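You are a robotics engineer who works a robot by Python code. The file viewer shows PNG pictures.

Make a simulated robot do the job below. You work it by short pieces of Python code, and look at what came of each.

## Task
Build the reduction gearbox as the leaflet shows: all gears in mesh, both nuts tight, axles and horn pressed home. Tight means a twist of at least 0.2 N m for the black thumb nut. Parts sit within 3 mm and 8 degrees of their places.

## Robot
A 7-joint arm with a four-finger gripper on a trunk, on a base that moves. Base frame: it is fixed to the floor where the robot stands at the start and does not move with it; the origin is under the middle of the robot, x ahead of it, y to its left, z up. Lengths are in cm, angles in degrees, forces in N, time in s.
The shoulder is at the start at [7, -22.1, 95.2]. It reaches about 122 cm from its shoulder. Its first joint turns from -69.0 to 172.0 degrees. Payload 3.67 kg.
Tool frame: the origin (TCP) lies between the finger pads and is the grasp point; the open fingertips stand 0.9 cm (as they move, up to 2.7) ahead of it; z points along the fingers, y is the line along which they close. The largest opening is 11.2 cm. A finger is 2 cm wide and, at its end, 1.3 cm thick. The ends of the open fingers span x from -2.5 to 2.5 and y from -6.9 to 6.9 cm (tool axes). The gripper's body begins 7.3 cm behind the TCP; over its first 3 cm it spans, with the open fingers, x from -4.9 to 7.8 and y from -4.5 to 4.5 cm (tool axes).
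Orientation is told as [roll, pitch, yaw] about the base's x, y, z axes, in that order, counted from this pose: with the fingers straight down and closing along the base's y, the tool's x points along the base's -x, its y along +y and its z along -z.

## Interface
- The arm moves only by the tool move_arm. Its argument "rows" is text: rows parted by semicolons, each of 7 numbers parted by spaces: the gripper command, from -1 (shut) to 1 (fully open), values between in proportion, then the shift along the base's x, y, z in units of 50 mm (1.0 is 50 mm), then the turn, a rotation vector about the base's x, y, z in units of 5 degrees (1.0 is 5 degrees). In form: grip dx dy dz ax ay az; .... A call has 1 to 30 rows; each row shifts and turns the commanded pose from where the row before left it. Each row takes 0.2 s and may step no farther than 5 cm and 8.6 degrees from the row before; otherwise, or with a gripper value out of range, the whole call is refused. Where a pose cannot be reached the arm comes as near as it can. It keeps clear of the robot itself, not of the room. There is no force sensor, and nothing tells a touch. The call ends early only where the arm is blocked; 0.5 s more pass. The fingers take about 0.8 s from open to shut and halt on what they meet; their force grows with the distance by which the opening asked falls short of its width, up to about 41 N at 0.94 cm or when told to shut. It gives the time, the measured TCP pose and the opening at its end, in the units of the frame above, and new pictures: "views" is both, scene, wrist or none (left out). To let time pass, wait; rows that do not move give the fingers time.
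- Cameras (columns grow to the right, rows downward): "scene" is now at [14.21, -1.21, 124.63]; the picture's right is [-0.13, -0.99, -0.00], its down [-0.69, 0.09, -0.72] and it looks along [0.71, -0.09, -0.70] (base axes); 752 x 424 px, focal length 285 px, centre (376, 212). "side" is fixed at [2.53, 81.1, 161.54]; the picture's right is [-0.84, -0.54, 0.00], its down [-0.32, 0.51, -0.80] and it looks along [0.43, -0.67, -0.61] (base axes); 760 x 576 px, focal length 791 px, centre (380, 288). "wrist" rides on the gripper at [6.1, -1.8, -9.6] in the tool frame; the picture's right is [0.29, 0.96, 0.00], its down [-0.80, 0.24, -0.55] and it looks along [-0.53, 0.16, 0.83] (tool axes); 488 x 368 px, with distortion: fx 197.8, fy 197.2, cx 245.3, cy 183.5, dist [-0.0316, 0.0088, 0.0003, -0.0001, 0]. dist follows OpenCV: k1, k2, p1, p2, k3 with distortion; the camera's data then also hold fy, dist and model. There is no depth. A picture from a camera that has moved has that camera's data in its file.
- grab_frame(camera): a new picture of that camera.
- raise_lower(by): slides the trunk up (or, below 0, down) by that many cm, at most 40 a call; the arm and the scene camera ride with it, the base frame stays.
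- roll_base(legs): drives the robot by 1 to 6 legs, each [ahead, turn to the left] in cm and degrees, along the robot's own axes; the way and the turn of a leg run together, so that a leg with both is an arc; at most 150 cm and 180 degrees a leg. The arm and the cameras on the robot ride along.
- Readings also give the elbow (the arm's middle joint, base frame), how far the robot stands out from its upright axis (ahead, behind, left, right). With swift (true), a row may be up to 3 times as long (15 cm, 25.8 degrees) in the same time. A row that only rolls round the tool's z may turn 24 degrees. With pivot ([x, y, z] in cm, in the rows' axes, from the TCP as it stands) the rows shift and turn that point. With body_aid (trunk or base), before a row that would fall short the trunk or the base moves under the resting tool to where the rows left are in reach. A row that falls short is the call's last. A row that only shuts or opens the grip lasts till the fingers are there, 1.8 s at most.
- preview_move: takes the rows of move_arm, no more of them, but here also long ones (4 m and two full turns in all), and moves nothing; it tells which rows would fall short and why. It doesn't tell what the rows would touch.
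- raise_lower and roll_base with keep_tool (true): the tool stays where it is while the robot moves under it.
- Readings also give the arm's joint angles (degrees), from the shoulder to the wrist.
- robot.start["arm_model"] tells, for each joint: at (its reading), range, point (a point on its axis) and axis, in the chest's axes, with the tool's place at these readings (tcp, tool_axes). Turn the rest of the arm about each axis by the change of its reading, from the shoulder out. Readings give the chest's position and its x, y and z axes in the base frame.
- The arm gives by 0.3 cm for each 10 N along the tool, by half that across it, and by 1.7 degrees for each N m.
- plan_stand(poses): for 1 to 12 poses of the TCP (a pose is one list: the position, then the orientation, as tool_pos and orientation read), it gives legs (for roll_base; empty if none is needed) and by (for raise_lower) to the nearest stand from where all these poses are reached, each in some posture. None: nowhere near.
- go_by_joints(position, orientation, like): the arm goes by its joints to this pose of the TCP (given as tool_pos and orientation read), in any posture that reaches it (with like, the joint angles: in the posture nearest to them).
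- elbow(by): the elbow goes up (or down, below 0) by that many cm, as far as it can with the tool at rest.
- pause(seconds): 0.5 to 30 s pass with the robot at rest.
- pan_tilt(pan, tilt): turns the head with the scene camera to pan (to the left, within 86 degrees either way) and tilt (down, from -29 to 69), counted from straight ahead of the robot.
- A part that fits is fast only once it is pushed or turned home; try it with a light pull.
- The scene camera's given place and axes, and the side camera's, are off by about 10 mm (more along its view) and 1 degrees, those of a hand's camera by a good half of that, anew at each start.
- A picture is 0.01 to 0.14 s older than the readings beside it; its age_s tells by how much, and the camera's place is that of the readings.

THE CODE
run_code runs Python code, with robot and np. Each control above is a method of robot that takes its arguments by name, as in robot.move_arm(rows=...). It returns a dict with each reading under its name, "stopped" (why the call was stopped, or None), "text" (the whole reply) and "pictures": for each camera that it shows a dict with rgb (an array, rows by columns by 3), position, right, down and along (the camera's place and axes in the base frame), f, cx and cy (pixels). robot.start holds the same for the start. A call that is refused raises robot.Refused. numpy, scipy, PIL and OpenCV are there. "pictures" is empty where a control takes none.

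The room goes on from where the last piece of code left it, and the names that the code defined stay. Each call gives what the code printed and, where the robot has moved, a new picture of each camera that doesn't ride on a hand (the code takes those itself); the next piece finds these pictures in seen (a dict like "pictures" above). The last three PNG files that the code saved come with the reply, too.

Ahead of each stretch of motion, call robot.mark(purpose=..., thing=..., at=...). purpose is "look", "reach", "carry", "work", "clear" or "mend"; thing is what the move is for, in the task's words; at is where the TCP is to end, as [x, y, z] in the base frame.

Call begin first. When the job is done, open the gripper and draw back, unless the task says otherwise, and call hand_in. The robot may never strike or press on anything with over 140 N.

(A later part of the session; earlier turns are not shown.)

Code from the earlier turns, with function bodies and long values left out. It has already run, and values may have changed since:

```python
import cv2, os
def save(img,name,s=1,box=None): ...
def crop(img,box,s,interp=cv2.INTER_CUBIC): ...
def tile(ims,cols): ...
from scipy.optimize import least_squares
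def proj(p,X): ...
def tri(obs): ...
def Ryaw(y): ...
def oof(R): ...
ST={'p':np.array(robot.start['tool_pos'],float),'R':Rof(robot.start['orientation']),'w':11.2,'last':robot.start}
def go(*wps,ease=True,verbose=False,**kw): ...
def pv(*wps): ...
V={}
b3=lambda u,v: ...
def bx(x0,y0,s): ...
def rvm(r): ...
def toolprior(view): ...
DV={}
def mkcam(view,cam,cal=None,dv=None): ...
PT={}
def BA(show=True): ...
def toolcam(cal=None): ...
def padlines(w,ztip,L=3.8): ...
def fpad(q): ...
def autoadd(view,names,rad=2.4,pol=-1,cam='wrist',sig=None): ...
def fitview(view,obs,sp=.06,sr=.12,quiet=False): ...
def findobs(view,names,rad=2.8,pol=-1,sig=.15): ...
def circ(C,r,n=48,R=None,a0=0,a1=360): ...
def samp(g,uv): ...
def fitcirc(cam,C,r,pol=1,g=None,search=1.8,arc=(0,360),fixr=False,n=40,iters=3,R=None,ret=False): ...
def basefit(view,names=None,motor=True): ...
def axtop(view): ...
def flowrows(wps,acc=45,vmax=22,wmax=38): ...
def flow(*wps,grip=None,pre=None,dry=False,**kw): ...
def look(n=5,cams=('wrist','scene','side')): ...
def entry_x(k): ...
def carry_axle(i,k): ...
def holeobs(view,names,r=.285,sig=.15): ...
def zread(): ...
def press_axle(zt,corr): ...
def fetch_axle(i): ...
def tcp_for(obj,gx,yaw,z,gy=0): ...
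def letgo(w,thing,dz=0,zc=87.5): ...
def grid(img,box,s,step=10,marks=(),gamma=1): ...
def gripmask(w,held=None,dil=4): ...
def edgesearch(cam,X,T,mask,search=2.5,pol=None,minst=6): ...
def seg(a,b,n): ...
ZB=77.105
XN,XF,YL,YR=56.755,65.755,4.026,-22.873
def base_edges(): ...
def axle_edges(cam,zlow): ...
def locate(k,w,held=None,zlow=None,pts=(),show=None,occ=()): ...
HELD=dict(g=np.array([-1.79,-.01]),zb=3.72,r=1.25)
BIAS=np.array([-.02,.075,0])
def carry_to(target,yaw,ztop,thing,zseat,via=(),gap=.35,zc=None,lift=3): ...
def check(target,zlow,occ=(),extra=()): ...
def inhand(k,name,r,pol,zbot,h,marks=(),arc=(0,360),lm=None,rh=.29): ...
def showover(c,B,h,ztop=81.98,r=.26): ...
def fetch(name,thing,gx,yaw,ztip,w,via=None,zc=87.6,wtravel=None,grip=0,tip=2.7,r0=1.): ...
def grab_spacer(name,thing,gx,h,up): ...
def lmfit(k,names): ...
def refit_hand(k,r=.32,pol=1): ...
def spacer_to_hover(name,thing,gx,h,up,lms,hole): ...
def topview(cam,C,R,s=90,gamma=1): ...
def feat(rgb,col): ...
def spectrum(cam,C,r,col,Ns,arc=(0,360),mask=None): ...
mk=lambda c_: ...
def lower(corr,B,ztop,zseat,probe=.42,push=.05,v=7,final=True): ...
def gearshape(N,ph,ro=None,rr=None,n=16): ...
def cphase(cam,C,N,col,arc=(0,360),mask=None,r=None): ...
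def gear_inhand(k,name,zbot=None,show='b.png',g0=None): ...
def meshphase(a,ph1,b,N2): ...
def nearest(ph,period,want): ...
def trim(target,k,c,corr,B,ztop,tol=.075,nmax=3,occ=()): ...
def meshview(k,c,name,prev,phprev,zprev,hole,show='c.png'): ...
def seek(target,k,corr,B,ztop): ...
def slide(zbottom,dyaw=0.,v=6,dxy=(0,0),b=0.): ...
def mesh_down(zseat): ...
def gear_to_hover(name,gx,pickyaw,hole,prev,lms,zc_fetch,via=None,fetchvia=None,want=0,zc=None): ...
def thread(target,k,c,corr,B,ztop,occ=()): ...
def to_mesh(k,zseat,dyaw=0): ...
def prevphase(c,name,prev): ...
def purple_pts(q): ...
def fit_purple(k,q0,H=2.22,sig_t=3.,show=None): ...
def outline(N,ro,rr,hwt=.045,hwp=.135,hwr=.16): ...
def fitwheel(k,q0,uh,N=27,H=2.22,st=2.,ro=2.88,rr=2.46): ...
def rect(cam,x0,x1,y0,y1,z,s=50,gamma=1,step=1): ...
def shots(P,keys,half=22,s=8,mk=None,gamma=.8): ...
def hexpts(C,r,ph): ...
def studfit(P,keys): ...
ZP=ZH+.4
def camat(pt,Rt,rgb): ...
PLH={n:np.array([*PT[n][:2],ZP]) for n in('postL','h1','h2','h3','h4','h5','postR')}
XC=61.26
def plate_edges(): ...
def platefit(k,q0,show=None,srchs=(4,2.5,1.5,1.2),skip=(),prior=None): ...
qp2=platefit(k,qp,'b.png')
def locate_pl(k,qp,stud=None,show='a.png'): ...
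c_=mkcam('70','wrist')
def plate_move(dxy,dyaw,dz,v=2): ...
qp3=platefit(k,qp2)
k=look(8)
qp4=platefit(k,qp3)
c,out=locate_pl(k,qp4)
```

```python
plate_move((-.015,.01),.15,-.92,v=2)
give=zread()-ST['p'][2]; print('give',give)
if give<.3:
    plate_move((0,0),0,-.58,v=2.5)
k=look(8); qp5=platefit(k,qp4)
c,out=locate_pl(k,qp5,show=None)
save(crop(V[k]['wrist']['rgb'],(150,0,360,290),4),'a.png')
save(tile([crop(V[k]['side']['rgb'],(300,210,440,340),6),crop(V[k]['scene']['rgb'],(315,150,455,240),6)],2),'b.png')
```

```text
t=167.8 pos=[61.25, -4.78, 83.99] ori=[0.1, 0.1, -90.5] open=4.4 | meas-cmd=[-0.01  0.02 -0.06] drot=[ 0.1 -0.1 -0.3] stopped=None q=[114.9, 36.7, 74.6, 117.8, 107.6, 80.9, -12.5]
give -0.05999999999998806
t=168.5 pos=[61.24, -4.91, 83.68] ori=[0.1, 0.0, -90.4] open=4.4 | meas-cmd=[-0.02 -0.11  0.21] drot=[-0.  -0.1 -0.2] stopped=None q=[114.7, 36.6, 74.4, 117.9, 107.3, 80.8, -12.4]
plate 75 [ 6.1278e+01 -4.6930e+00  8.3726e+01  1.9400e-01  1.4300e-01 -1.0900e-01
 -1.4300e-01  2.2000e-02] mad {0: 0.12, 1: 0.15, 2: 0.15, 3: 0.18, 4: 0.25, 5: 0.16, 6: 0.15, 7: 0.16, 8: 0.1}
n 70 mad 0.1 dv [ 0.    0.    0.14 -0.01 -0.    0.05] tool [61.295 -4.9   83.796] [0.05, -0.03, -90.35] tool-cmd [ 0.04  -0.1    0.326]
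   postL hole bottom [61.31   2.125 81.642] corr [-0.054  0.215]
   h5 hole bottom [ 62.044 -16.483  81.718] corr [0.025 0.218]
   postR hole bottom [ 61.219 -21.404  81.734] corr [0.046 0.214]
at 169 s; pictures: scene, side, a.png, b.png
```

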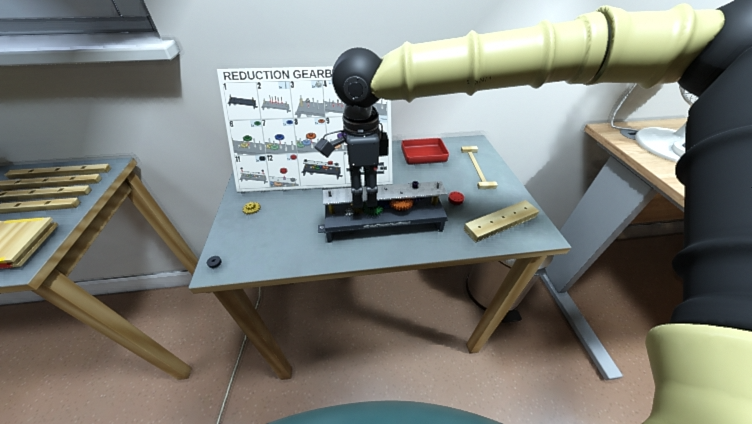

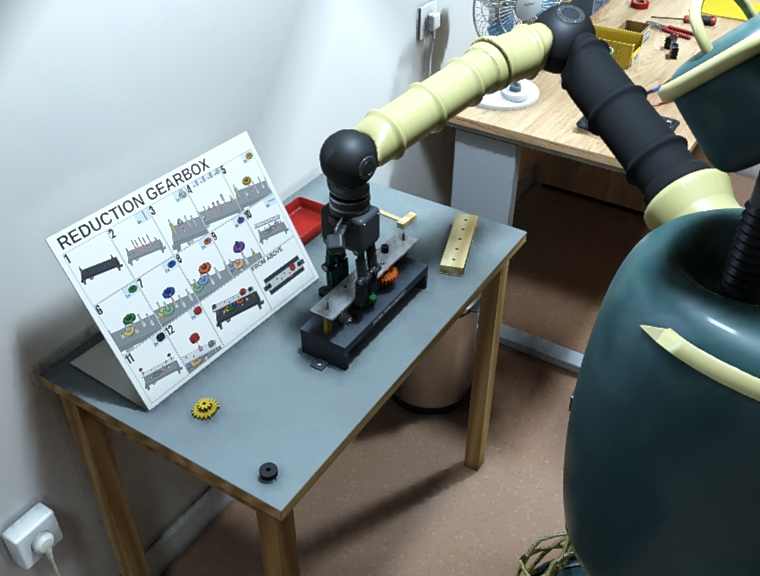

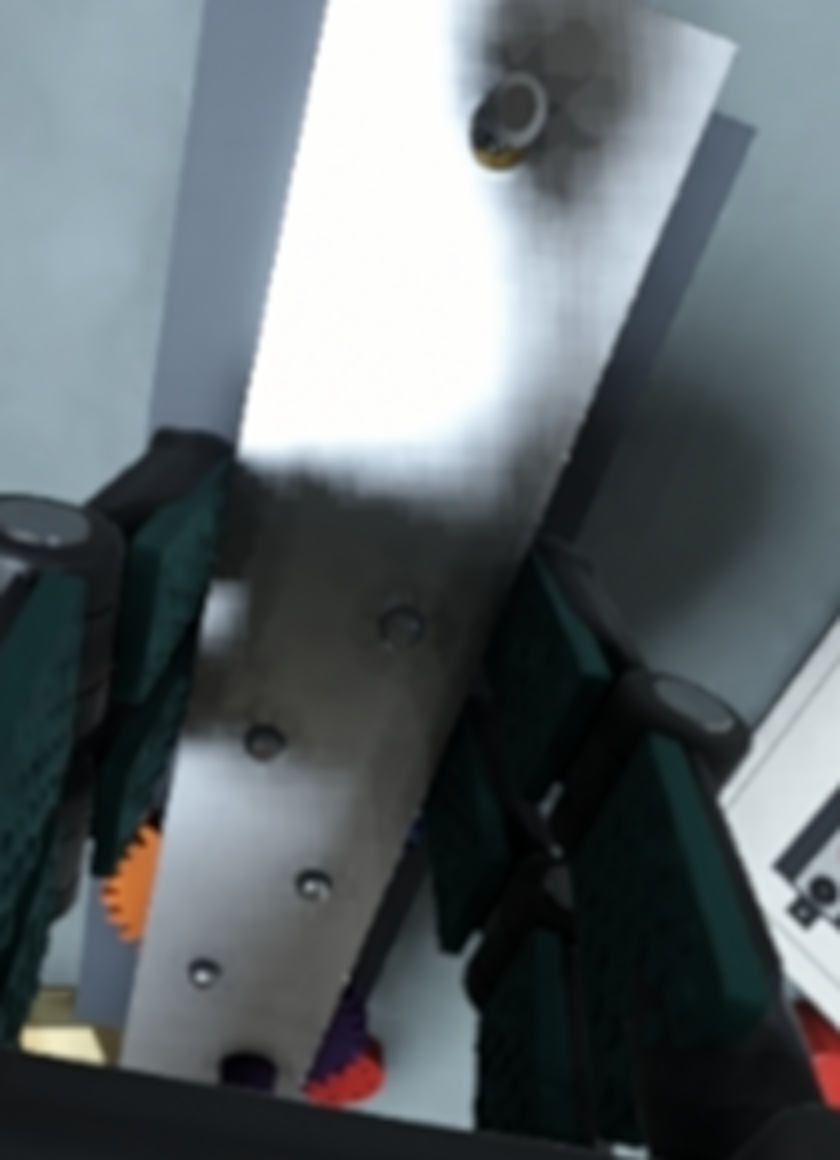

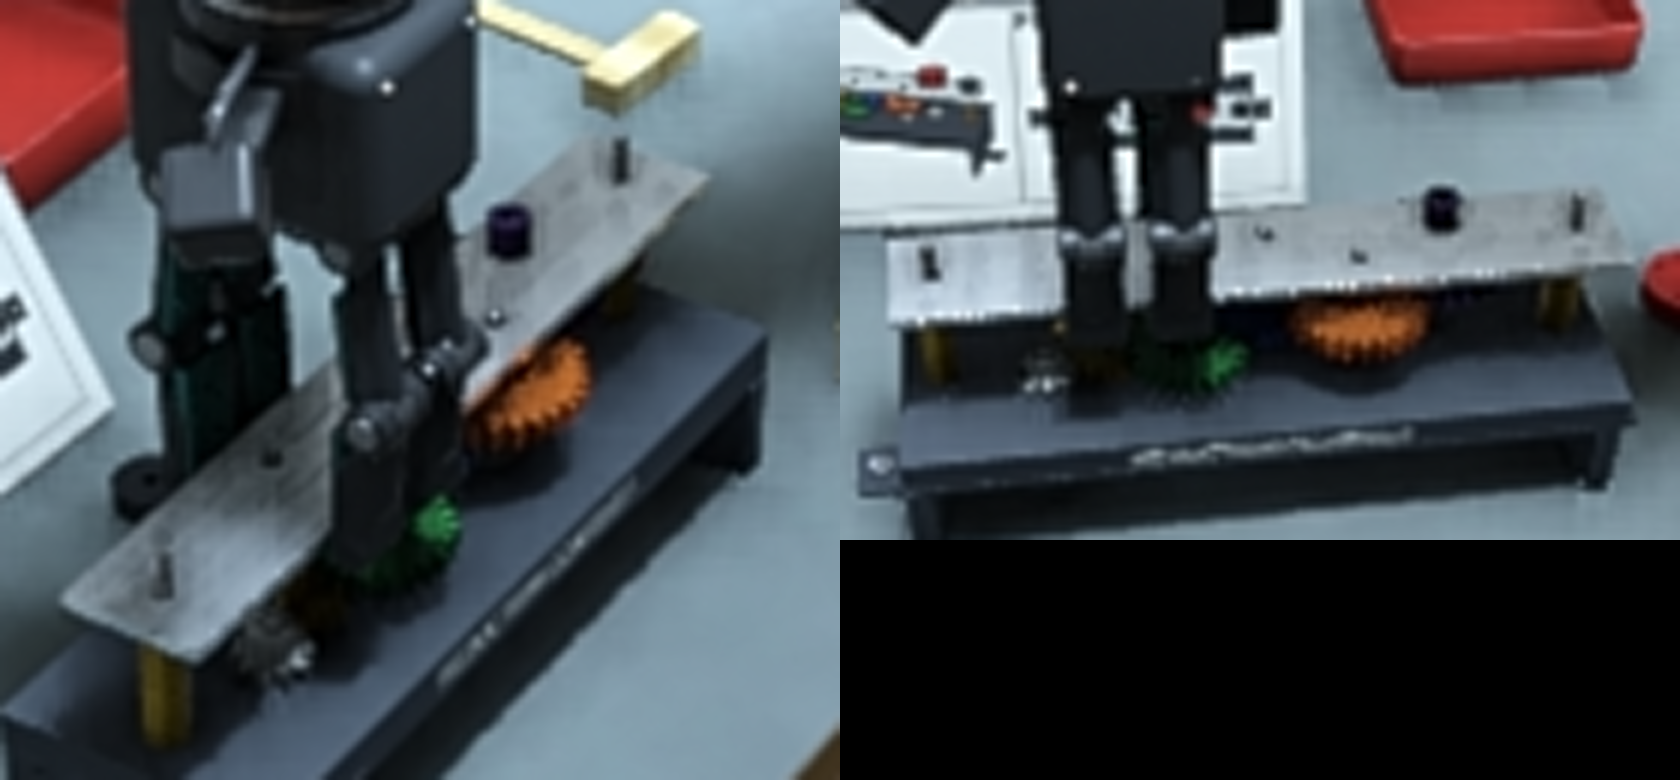

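```python
ims=[]
def shot(P,k,cam,half,s,gamma=.55,mk=None):
    c_=mkcam(k,cam); u=proj(c_,P)[0].astype(int); H,W=c_['rgb'].shape[:2]
    x0=int(np.clip(u[0]-half,0,W-2*half)); y0=int(np.clip(u[1]-half,0,H-2*half))
    im=np.ascontiguousarray(grid(c_['rgb'],(x0,y0,x0+2*half,y0+2*half),s,gamma=gamma,marks=mk(c_) if mk else ())); cv2.putText(im,k,(2*half*s-45,2*half*s-8),0,.8,(255,255,0),2); return im
mkA=lambda c_:[proj(c_,circ([53.93,27.54,73.18],1.2)),proj(c_,circ([53.93,27.54,71.9],1.2))]
for k_ in('65','24','57','53'): ims.append(shot(PT['nutA']-[0,0,.5],k_,'wrist',40,6))
for k_ in('28','61','45','64'): ims.append(shot(PT['nutB']-[0,0,.5],k_,'wrist',40,6))
im=np.mean([V[k_]['side']['rgb'] for k_ in V if 'side' in V[k_] and int(k_)>66],0); ims.append(grid(im,(248,452,288,492),12,gamma=.55))
im=np.mean([V[k_]['scene']['rgb'] for k_ in V if 'side' in V[k_] and int(k_)>66],0); ims.append(grid(im,(198,247,228,277),16,gamma=.55))
ims.append(grid(V['72']['wrist']['rgb'],(400,90,480,170),6,gamma=.7))
ims.append(grid(V['72']['wrist']['rgb'],(330,135,410,215),6,gamma=.7))
save(tile(ims,4),'a.png')
print(robot.start['arm_model'])
```

```text
{'at': [124.13, 5.98, 94.25, 100.09, 124.74, 91.14, -84.18], 'range': [[-66.0, 170.0], [-23.0, 147.0], [-147.0, 147.0], [2.0, 144.0], [-164.0, 164.0], [-115.0, 115.0], [-172.0, 172.0]], 'point': [[6.98, -13.61, 0.01], [6.98, -22.14, 0.01], [19.82, -23.76, 8.72], [49.95, -23.93, 29.47], [51.4, -8.39, 31.87], [48.12, 24.08, 32.51], [48.13, 24.08, 27.01]], 'axis': [[0.0, -1.0, 0.0001], [0.5612, -0.0001, -0.8277], [0.8232, -0.1042, 0.5582], [-0.5661, -0.0736, 0.8211], [-0.1005, 0.9947, 0.0199], [-0.9949, -0.1005, -0.0009], [0.0009, 0.0, -1.0]], 'slides': [False, False, False, False, False, False, False], 'tcp': [48.14, 24.08, 10.36], 'tool_axes':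 [[-1.0, 0.001, -0.0009], [0.001, 1.0, 0.0], [0.0009, 0.0, -1.0]]}
at 169 s; pictures: a.png
```

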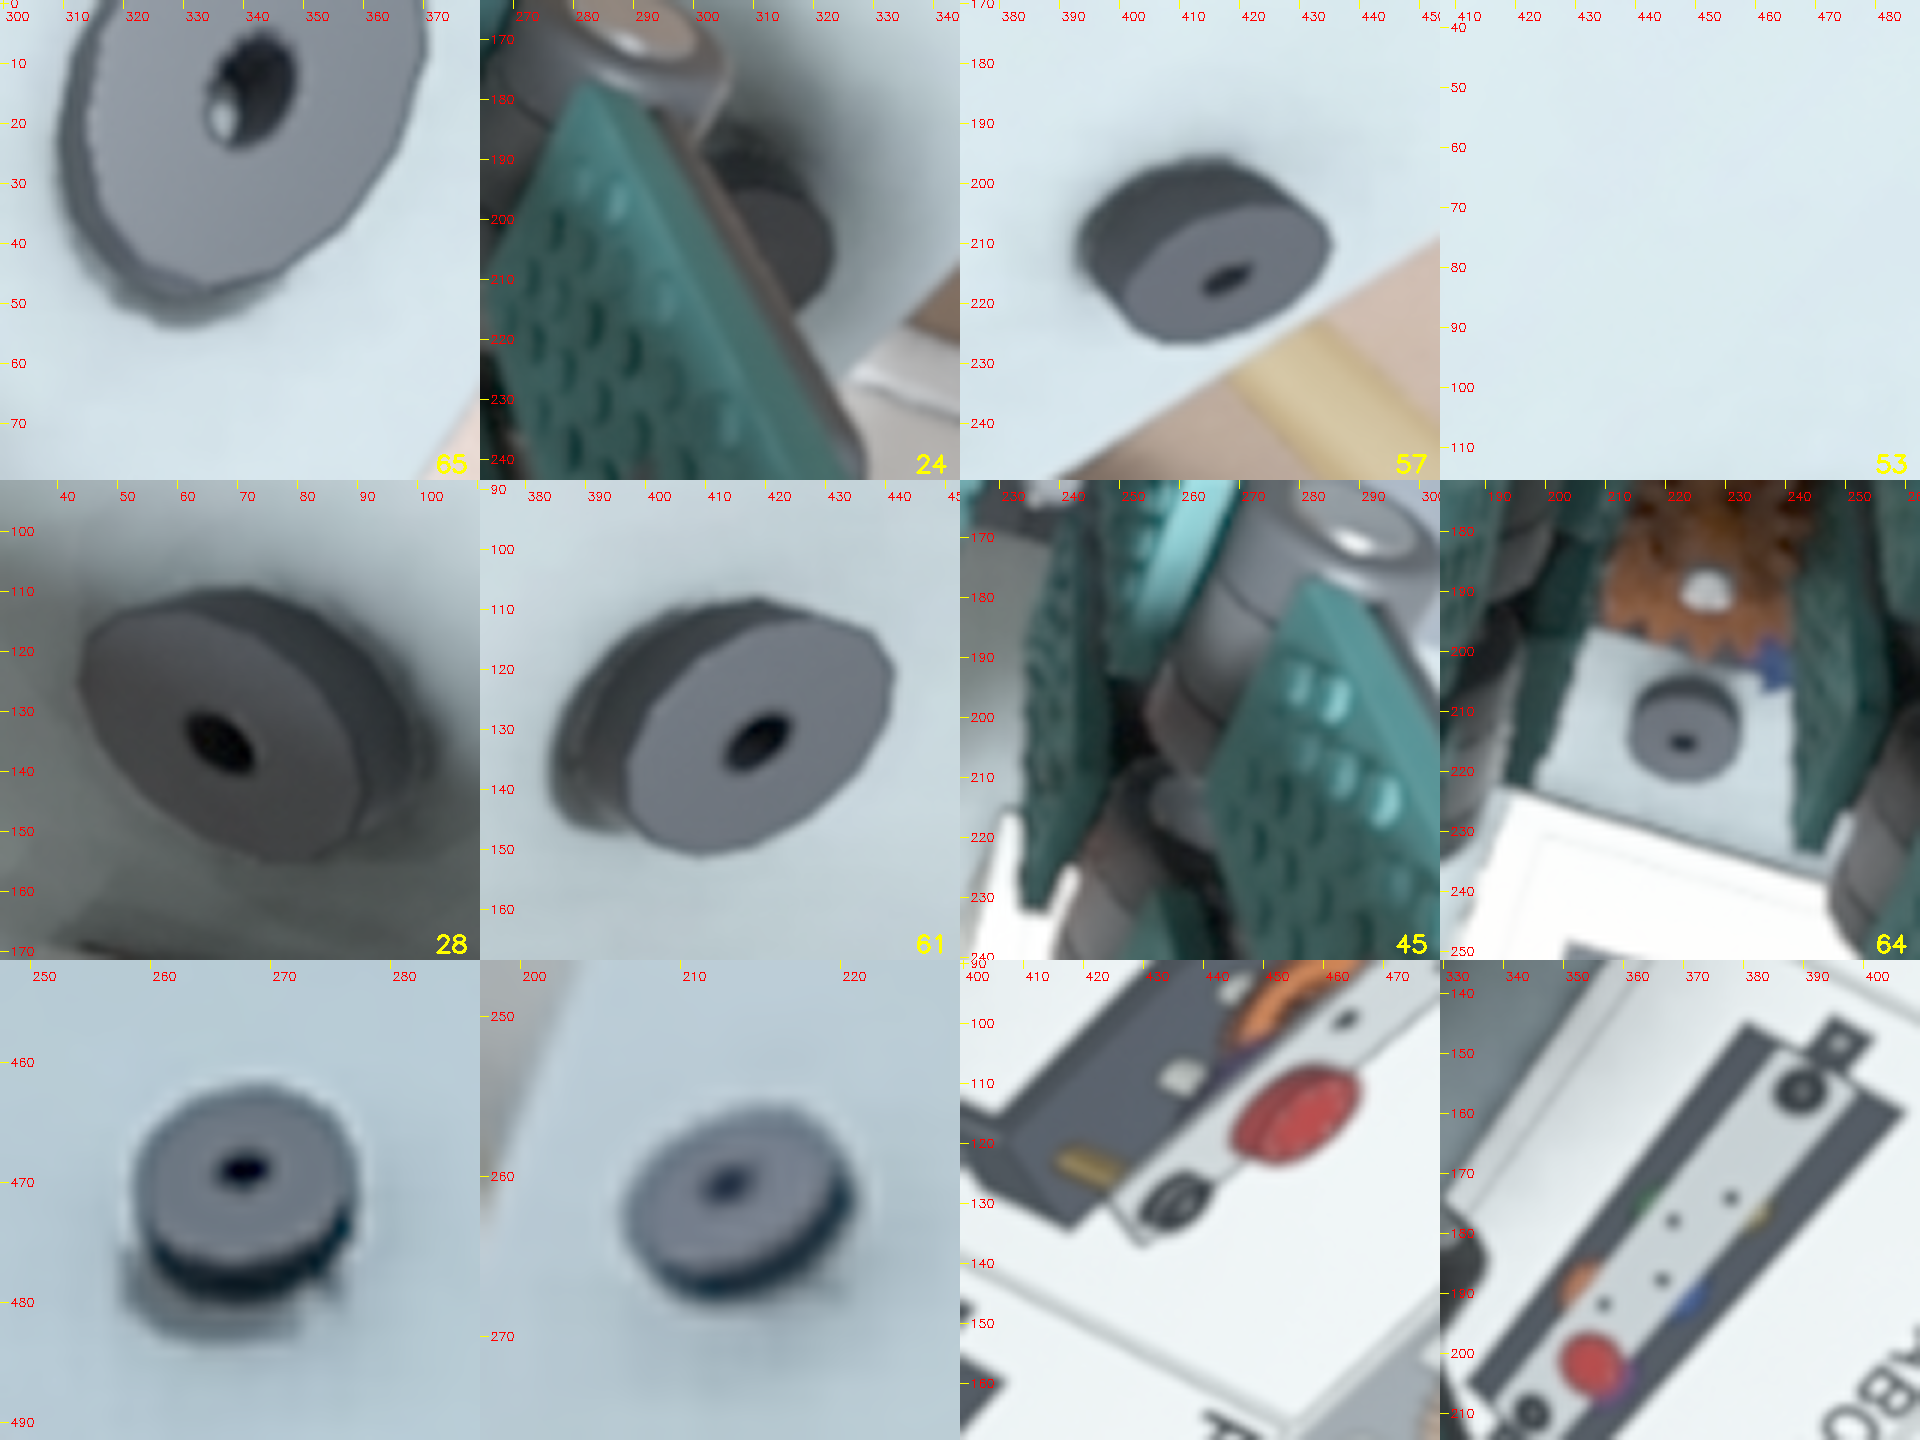

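```python
for nm,keys in(('nutA',('65','57','1','2')),('nutB',('28','61','64','1','2','60'))):
    obs=[]
    for k_ in keys:
        c_=mkcam(k_,'wrist'); u=proj(c_,PT[nm])[0]
        try:
            C_,r_,sd_,nn=fitcirc(c_,PT[nm],.3,pol=1,ret=True,search=3)
            C2,r2,sd2,n2=fitcirc(c_,C_,1.45,pol=0,ret=True,search=2.5)
            print(nm,k_,np.round(C_,2),round(r_,2),round(sd_,2),'outer',np.round(C2,2),round(r2,2),round(sd2,2)); 
            if sd_<.5: obs.append((c_,proj(c_,C_)[0]))
        except Exception as e: print(k_,e)
    print(tri(obs))
ims=[topview(mkcam(k_,'wrist'),[*PT[n_][:2],73.2],2.4,s=100,gamma=.6) for k_,n_ in(('65','nutA'),('57','nutA'),('28','nutB'),('61','nutB'))]
save(tile(ims,4),'a.png')
```

```text
nutA 65 [54.16 27.49 73.21] 0.36 0.2 outer [54.18 27.39 73.21] 1.42 0.71
nutA 57 [54.03 27.6  73.21] 0.28 0.16 outer [54.01 27.54 73.21] 1.32 0.39
nutA 1 [53.94 27.48 73.21] 0.27 0.08 outer [53.92 27.1  73.21] 1.5 0.58
nutA 2 [54.25 27.84 73.21] 0.8 0.52 outer [53.68 27.32 73.21] 1.53 0.54
(array([54.03916211, 27.54182808, 73.17011241]), [array([ 2.1, -2.4]), array([-0.8, -0.5]), array([-0.3,  0.6])])
nutB 28 [ 71.3  -10.67  73.2 ] 0.32 0.1 outer [ 71.25 -10.64  73.2 ] 1.28 0.43
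nutB 61 [ 71.32 -10.77  73.2 ] 0.32 0.17 outer [ 71.32 -10.79  73.2 ] 1.31 0.3
nutB 64 [ 71.33 -10.79  73.2 ] 0.27 0.13 outer [ 71.2  -10.81  73.2 ] 1.36 0.7
nutB 1 [ 71.33 -10.77  73.2 ] 0.26 0.08 outer [ 71.09 -10.69  73.2 ] 1.43 0.43
nutB 2 [ 71.32 -10.77  73.2 ] 0.26 0.04 outer [ 71.09 -10.89  73.2 ] 1.43 0.52
nutB 60 [ 71.31 -10.73  73.2 ] 0.28 0.56 outer [ 71.19 -10.84  73.2 ] 1.43 0.95
(array([ 71.34504613, -10.75380269,  73.16060093]), [array([-0.9,  0. ]), array([-0.4,  0.2]), array([ 0.2, -0.1]), array([ 0.1, -0. ]), array([-0., -0.])])
at 169 s; pictures: a.png
```

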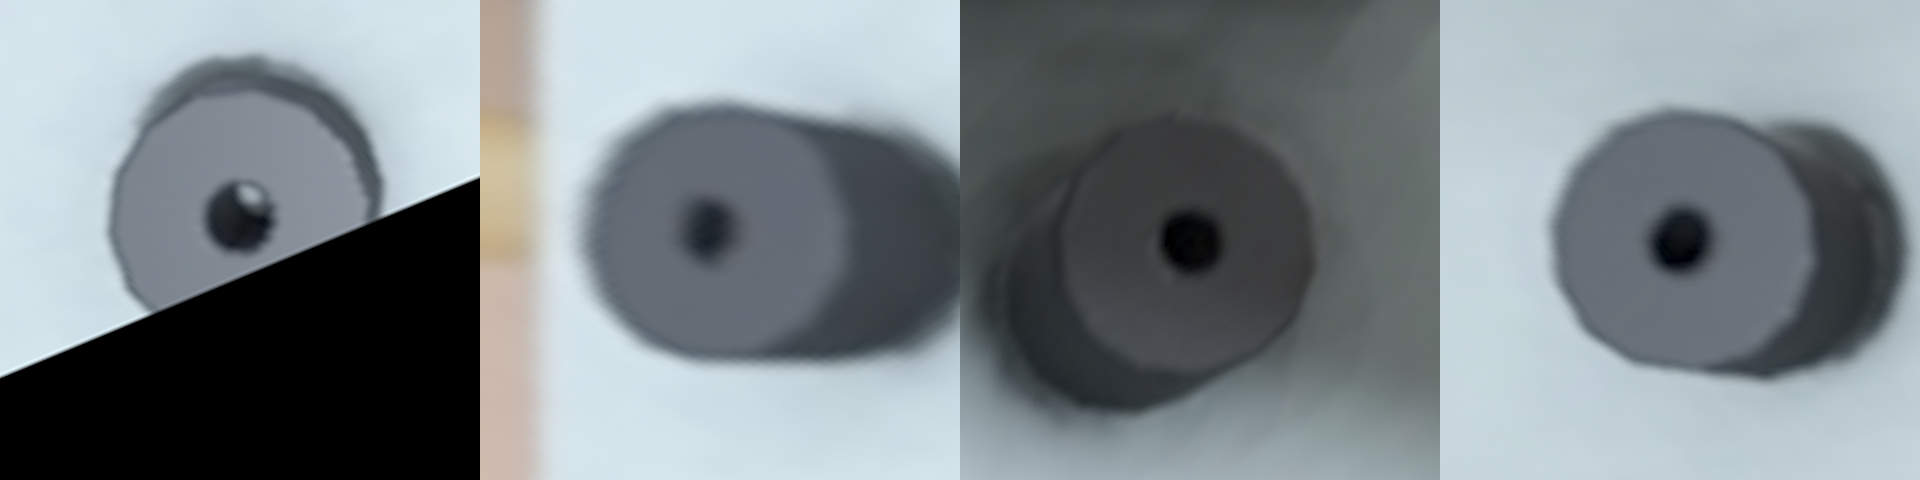

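```python
PT['nutB']=np.array([71.33,-10.77,73.17]); PT['nutA']=np.array([54.02,27.52,73.17])
# leaflet lean from its top right corner
X,e=tri([(mkcam('75','side'),np.array([246.5,131.])),(mkcam('75','scene'),np.array([389.8,65.6]))]); print('leaflet top right',np.round(X,1),e)
assert X[0]>85
letgo(5.6,'top plate',dz=.1)
p=ST['p'].copy(); g=np.array([71.33,-10.77,75.0])-BIAS
robot.mark(purpose='reach',thing='black thumb nut',at=list(g))
flow(dict(p=[p[0],p[1],86.6],v=12,r=.9),dict(p=[g[0],g[1],86.],yaw=-15,w=4.2,r=3.5),dict(p=g+[0,0,3],yaw=30,r=1,v=14),dict(p=g,w=3.6,v=7),grip=1.8,wmax=42)
k=look(8); print(k)
save(crop(V[k]['wrist']['rgb'],(0,0,488,368),3),'a.png')
cam=dict(toolcam()); cam['rgb']=V[k]['wrist']['rgb']; pt,Rt=mkcam(k,'wrist')['tool']; print(pt)
save(grid(cam['rgb'],(190,115,280,205),10,gamma=.5,marks=[proj(cam,circ([0,0,pt[2]-73.17],r_)) for r_ in(.3,1.3)]),'b.png')
```

```text
leaflet top right [ 90.  -14.8  98.3] [array([0. , 0.1]), array([ 0. , -0.1])]
t=174.1 pos=[71.29, -10.92, 74.85] ori=[0.1, -0.2, 29.9] open=2.31 | meas-cmd=[-0.06 -0.08 -0.15] drot=[ 0.19 -0.12 -0.1 ] stopped=None q=[100.1, 40.3, 79.3, 107.3, 96.0, 83.7, -143.9]
76
[ 71.30751487 -10.8362994   74.86095851]
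at 174 s; pictures: scene, side, a.png, b.png
```

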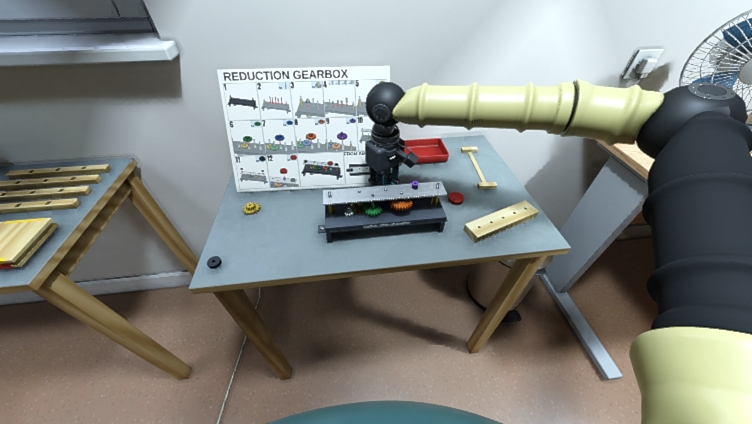

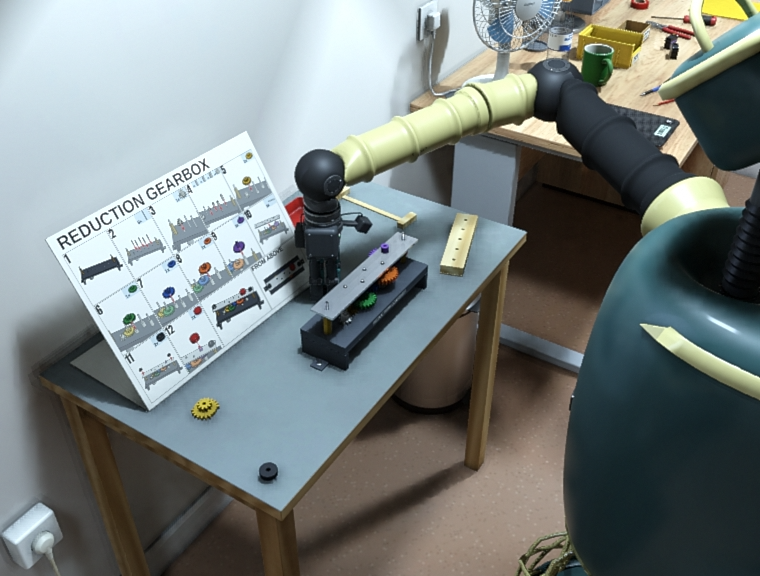

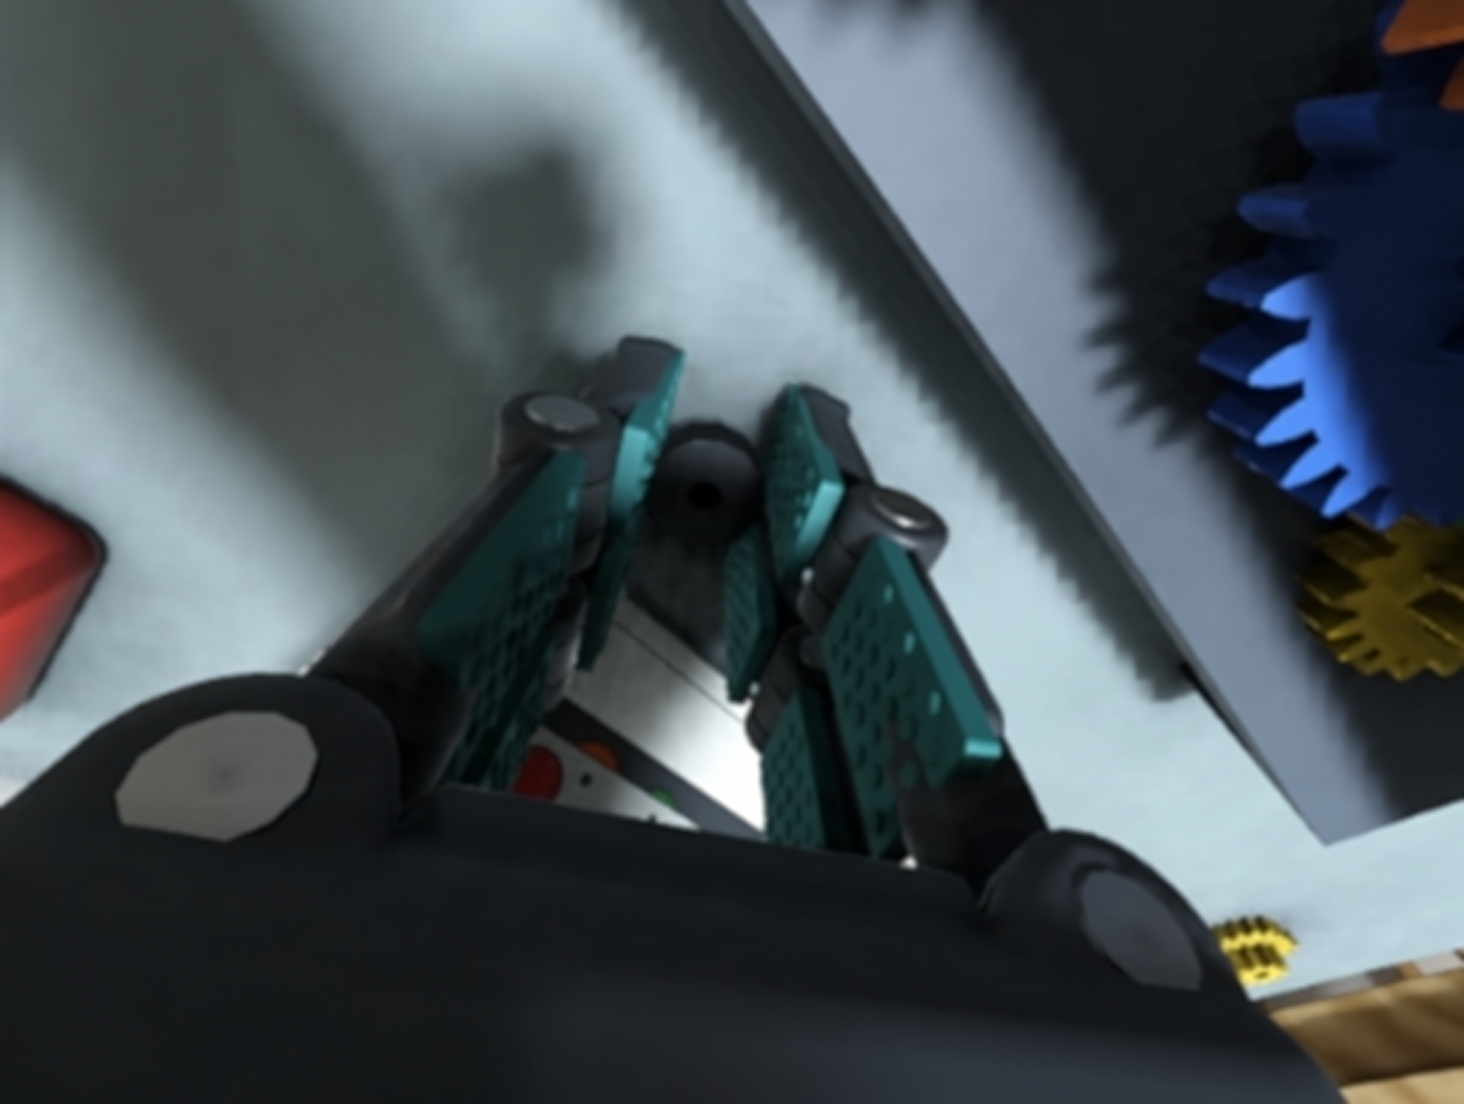

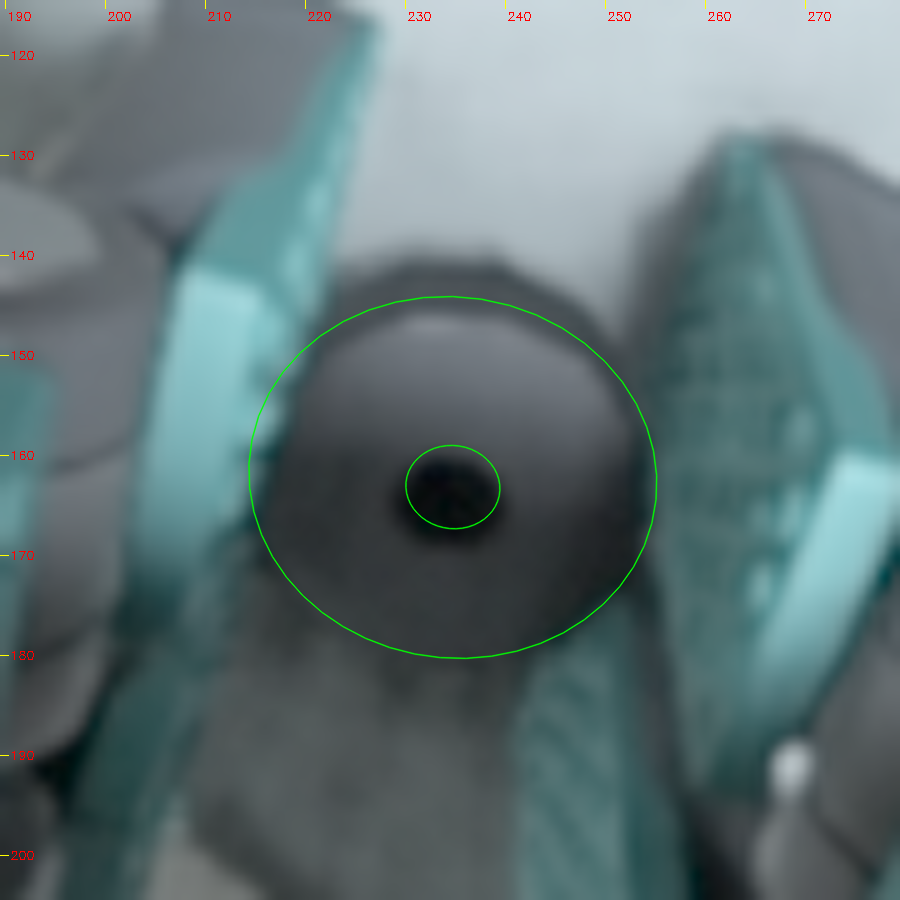

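```python
def locate2(k,w,held,show=None,occ=(),studs=()):
    m=gripmask(w,held); DV[k]=np.zeros(6)
    for it,srch in enumerate((3,2,1.5)):
        cam=mkcam(k,'wrist'); mm=np.zeros_like(m)
        def hull(P):
            P=np.array(P); P=P[((P-cam['position'])@cam['along'])>2]
            if len(P)<3: return
            q=proj(cam,P); q=q[np.abs(q-[244,184]).max(1)<520]
            if len(q)>2: cv2.fillConvexPoly(mm,cv2.convexHull(np.round(q).astype(np.int32)),1)
        for y0 in np.arange(-22.7,3.8,1.47): hull([[XC+s*2.2,y,z] for s in(-1,1) for y in(y0,y0+1.5) for z in(81.6,82)])
        for n,r,z in(('h5',2.9,81),('h4',2.9,80.2),('h3',2.6,79.4),('h2',2.4,78.6)): hull(np.r_[circ([*PT[n][:2],z],r),circ([*PT[n][:2],z-.7],r)])
        for n in('postL','postR'): hull(np.r_[circ([*PT[n][:2],ZB],.7),circ([*PT[n][:2],81.6],.7)])
        for C_,r in occ: hull(circ(C_,r))
        mm=m|cv2.dilate(mm,np.ones((7,7),np.uint8))
        X,T=base_edges(); i,uv,N,st=edgesearch(cam,X,T,mm,srch); X=X[i]
        def f(q):
            cq=mkcam(k,'wrist',dv=q); return np.concatenate([((proj(cq,X)-uv)*N).sum(1)/.6,q[:3]/.06,q[3:]/.1]+[(proj(cq,P_)[0]-u_)/.4 for P_,u_ in studs])
        s=least_squares(f,DV[k],loss='soft_l1',f_scale=1); DV[k]=s.x
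    cam=mkcam(k,'wrist'); pt,Rt=cam['tool']; e=((proj(cam,X)-uv)*N).sum(1)
    print('locate',k,'n',len(X),'mad',np.round(np.median(abs(e)),2),'dv',np.round(s.x,2),'tool',np.round(pt,3),np.round(oof(Rt),2).tolist(),'tool-cmd',np.round(pt-V[k]['cmd'][0],3))
    if show: save(grid(cam['rgb'],(0,0,488,300),3,step=20,marks=list(uv)+[proj(cam,np.array([[XC-2.2,y,ZP] for y in np.linspace(-12,-22.69,9)]+[[XC+2.2,y,ZP] for y in np.linspace(-22.69,-12,9)])),proj(cam,np.array([[XC-2.2,y,ZP] for y in np.linspace(-7,3.84,9)]+[[XC+2.2,y,ZP] for y in np.linspace(3.84,-7,9)]))]),show)
    return cam
def check(target,zlow=None,occ=(),extra=()):
    k=look(6); g=HELD['g']; w=ST['last']['opening']
    held=[(np.array([g[0],g[1],z]),HELD['r']+.1) for z in (HELD['zb'],HELD['zb']-HELD.get('h',1.8))]
    c=locate2(k,w,held,show='a.png',occ=occ); pt,Rt=c['tool']
    B=pt+Rt@np.array([g[0],g[1],HELD['zb']]); corr=np.array(target[:2])-B[:2]
    print('part bottom',np.round(B,3),'corr',np.round(corr,3))
    return k,c,corr,B
def nut_inhand(k,show='b.png'):
    cam=dict(toolcam()); cam['rgb']=V[k]['wrist']['rgb']; z=HELD['zb']-HELD['h']
    g=np.log(cam['rgb'].mean(2)+8)*50
    C_,r_,sd_,nn=fitcirc(cam,[*HELD['g'],z],.32,pol=1,g=g,ret=True,search=2.5)
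    C2,r2,sd2,n2=fitcirc(cam,C_,1.29,pol=0,ret=True,search=1.5,arc=(-50,50),fixr=True)
    print('nut hole',np.round(C_,3),'r',round(r_,3),'sd',round(sd_,2),nn,'uv',np.round(proj(cam,C_)[0],2),'rim',np.round(C2,3))
    if show: save(tile([grid(cam['rgb'],(205,130,265,195),12,gamma=.5,marks=[proj(cam,circ(C_,r)) for r in(r_,1.3)]),grid(cam['rgb'],(205,130,265,195),12,gamma=.5)],2),show)
    return C_
HELD.update(g=np.array([-.08,0.]),zb=2.98,h=1.27,r=1.3)
C=nut_inhand(k,None); HELD['g']=C[:2].copy()
p=ST['p'].copy(); yaw=50; tgt=tcp_for(PT['postR'],HELD['g'][0],yaw,83.4+.45+HELD['zb'],HELD['g'][1])-BIAS
robot.mark(purpose='carry',thing='black thumb nut',at=[tgt[0],tgt[1],83.4+HELD['zb']])
wps=[dict(p=p+[0,0,3],v=10,r=1.5),dict(p=[70.5,-12,88.3],r=3.5,yaw=36),dict(p=[tgt[0],tgt[1],88.3],yaw=yaw,r=1.1),dict(p=tgt,v=7)]
flow(*wps,dry=True)
flow(*wps)
k,c,corr,B=check(PT['postR']); C=nut_inhand(k)
```

```text
nut hole [-0.134  0.011  1.71 ] r 0.335 sd 0.23 40 uv [234.43 164.94] rim [-0.127  0.029  1.71 ]
9 every row is in reach
t=176.4 pos=[61.04, -21.42, 86.86] ori=[0.1, 0.2, 49.5] open=2.31 | meas-cmd=[-0.17 -0.05  0.03] drot=[-0.09  0.21 -0.5 ] stopped=None q=[108.4, 55.9, 85.1, 120.7, 104.2, 93.8, -164.6]
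locate 77 n 19 mad 0.2 dv [ 0.01  0.07  0.01  0.02 -0.   -0.02] tool [ 61.106 -21.436  86.833] [0.09, 0.19, 49.53] tool-cmd [-0.102 -0.061  0.003]
part bottom [ 61.174 -21.331  83.852] corr [0.091 0.141]
nut hole [-0.124  0.061  1.71 ] r 0.325 sd 0.72 38 uv [235.22 165.01] rim [-0.078  0.008  1.71 ]
at 176 s; pictures: scene, side, a.png, b.png
```

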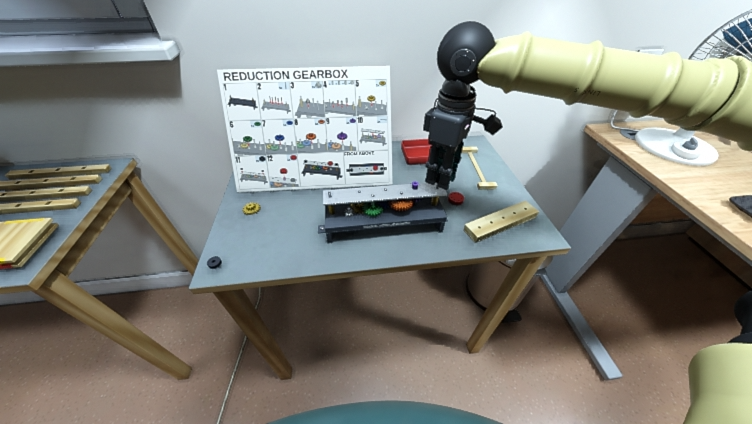

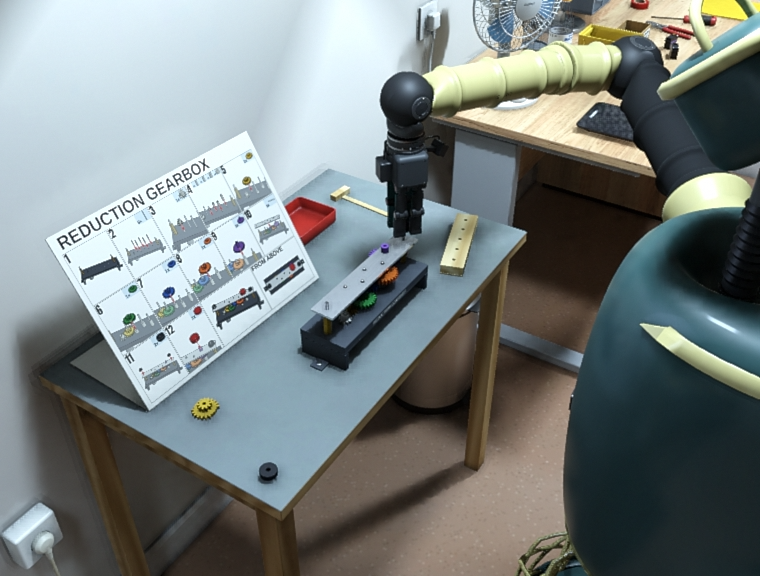

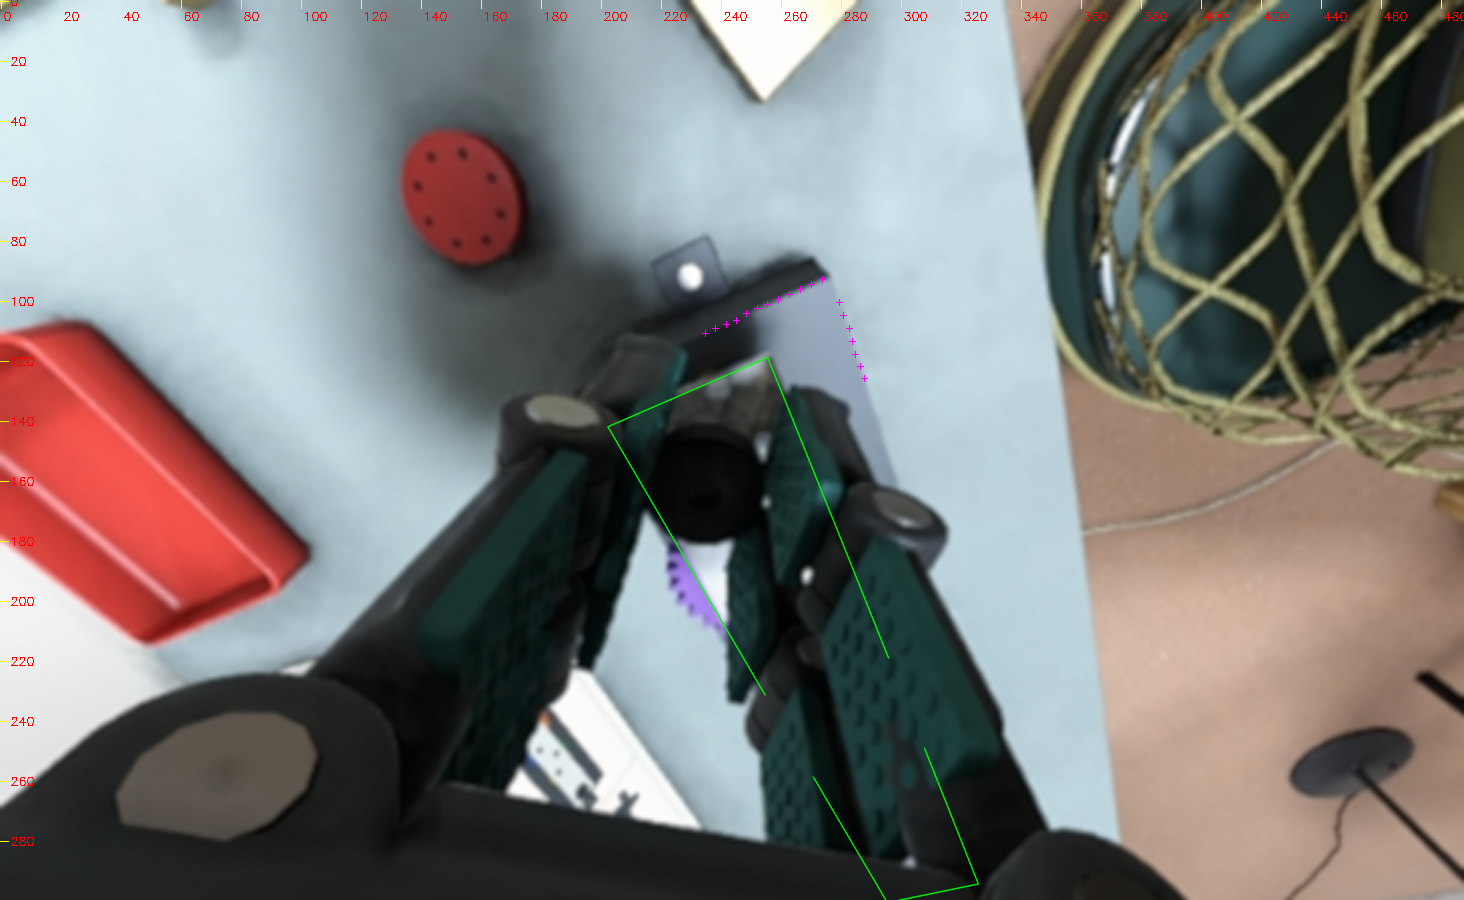

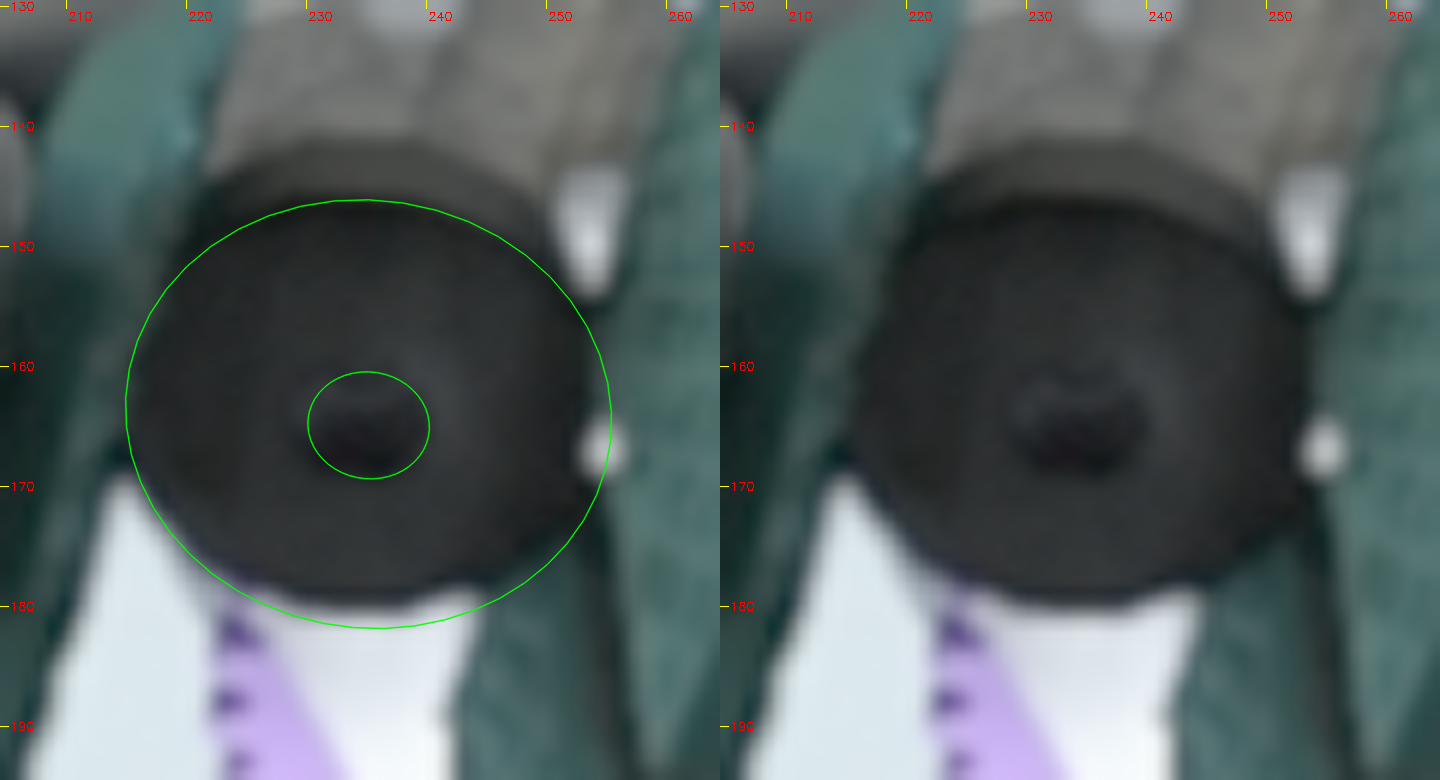

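```python
HELD['g']=np.array([-.115,.012])
pt,Rt=c['tool']; B=pt+Rt@np.r_[HELD['g'],HELD['zb']]; corr=PT['postR'][:2]-B[:2]
k,c,corr,B=trim(PT['postR'],k,c,corr,B,83.4)
ok=lower(corr*.8,B,83.4,0,probe=.3,final=False)
k,c,corr,B=check(PT['postR']); C=nut_inhand(k)
```

```text
t=177.0 pos=[61.12, -21.16, 86.81] ori=[0.0, 0.1, 49.5] open=2.31 | meas-cmd=[-0.17  0.09  0.13] drot=[-0.08  0.06 -0.5 ] stopped=None q=[108.3, 55.7, 85.0, 120.7, 104.1, 93.6, -164.5]
locate 78 n 19 mad 0.11 dv [-0.03 -0.04 -0.   -0.01  0.02 -0.01] tool [ 61.12  -21.223  86.769] [0.0, 0.19, 49.58] tool-cmd [-0.17   0.028  0.089]
part bottom [ 61.179 -21.135  83.788] corr [ 0.086 -0.055]
t=177.5 pos=[61.29, -21.4, 86.49] ori=[0.1, 0.2, 49.5] open=2.31 | meas-cmd=[-0.07 -0.11 -0.04] drot=[-0.09  0.21 -0.5 ] stopped=None q=[108.2, 55.7, 84.9, 120.6, 104.0, 93.5, -164.7]
locate 79 n 21 mad 0.1 dv [-0.13  0.06  0.01  0.02  0.03 -0.01] tool [ 61.243 -21.309  86.525] [0.08, 0.22, 49.58] tool-cmd [-0.117 -0.015 -0.005]
part bottom [ 61.298 -21.22   83.545] corr [-0.033  0.03 ]
t=178.5 pos=[61.17, -21.38, 86.08] ori=[0.1, 0.1, 49.5] open=2.31 | meas-cmd=[-0.16 -0.11 -0.01] drot=[-0.01  0.14 -0.5 ] stopped=None q=[108.0, 55.9, 84.7, 120.9, 103.7, 93.1, -164.5]
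locate 80 n 20 mad 0.19 dv [-0.06  0.06  0.01  0.02  0.02 -0.02] tool [ 61.132 -21.283  86.099] [0.12, 0.18, 49.51] tool-cmd [-0.201 -0.012  0.014]
part bottom [ 61.187 -21.19   83.118] corr [0.078 0.   ]
nut hole [-0.184  0.113  1.71 ] r 0.306 sd 0.78 39 uv [235.75 166.  ] rim [-0.077  0.02   1.71 ]
at 178 s; pictures: scene, side, a.png, b.png
```

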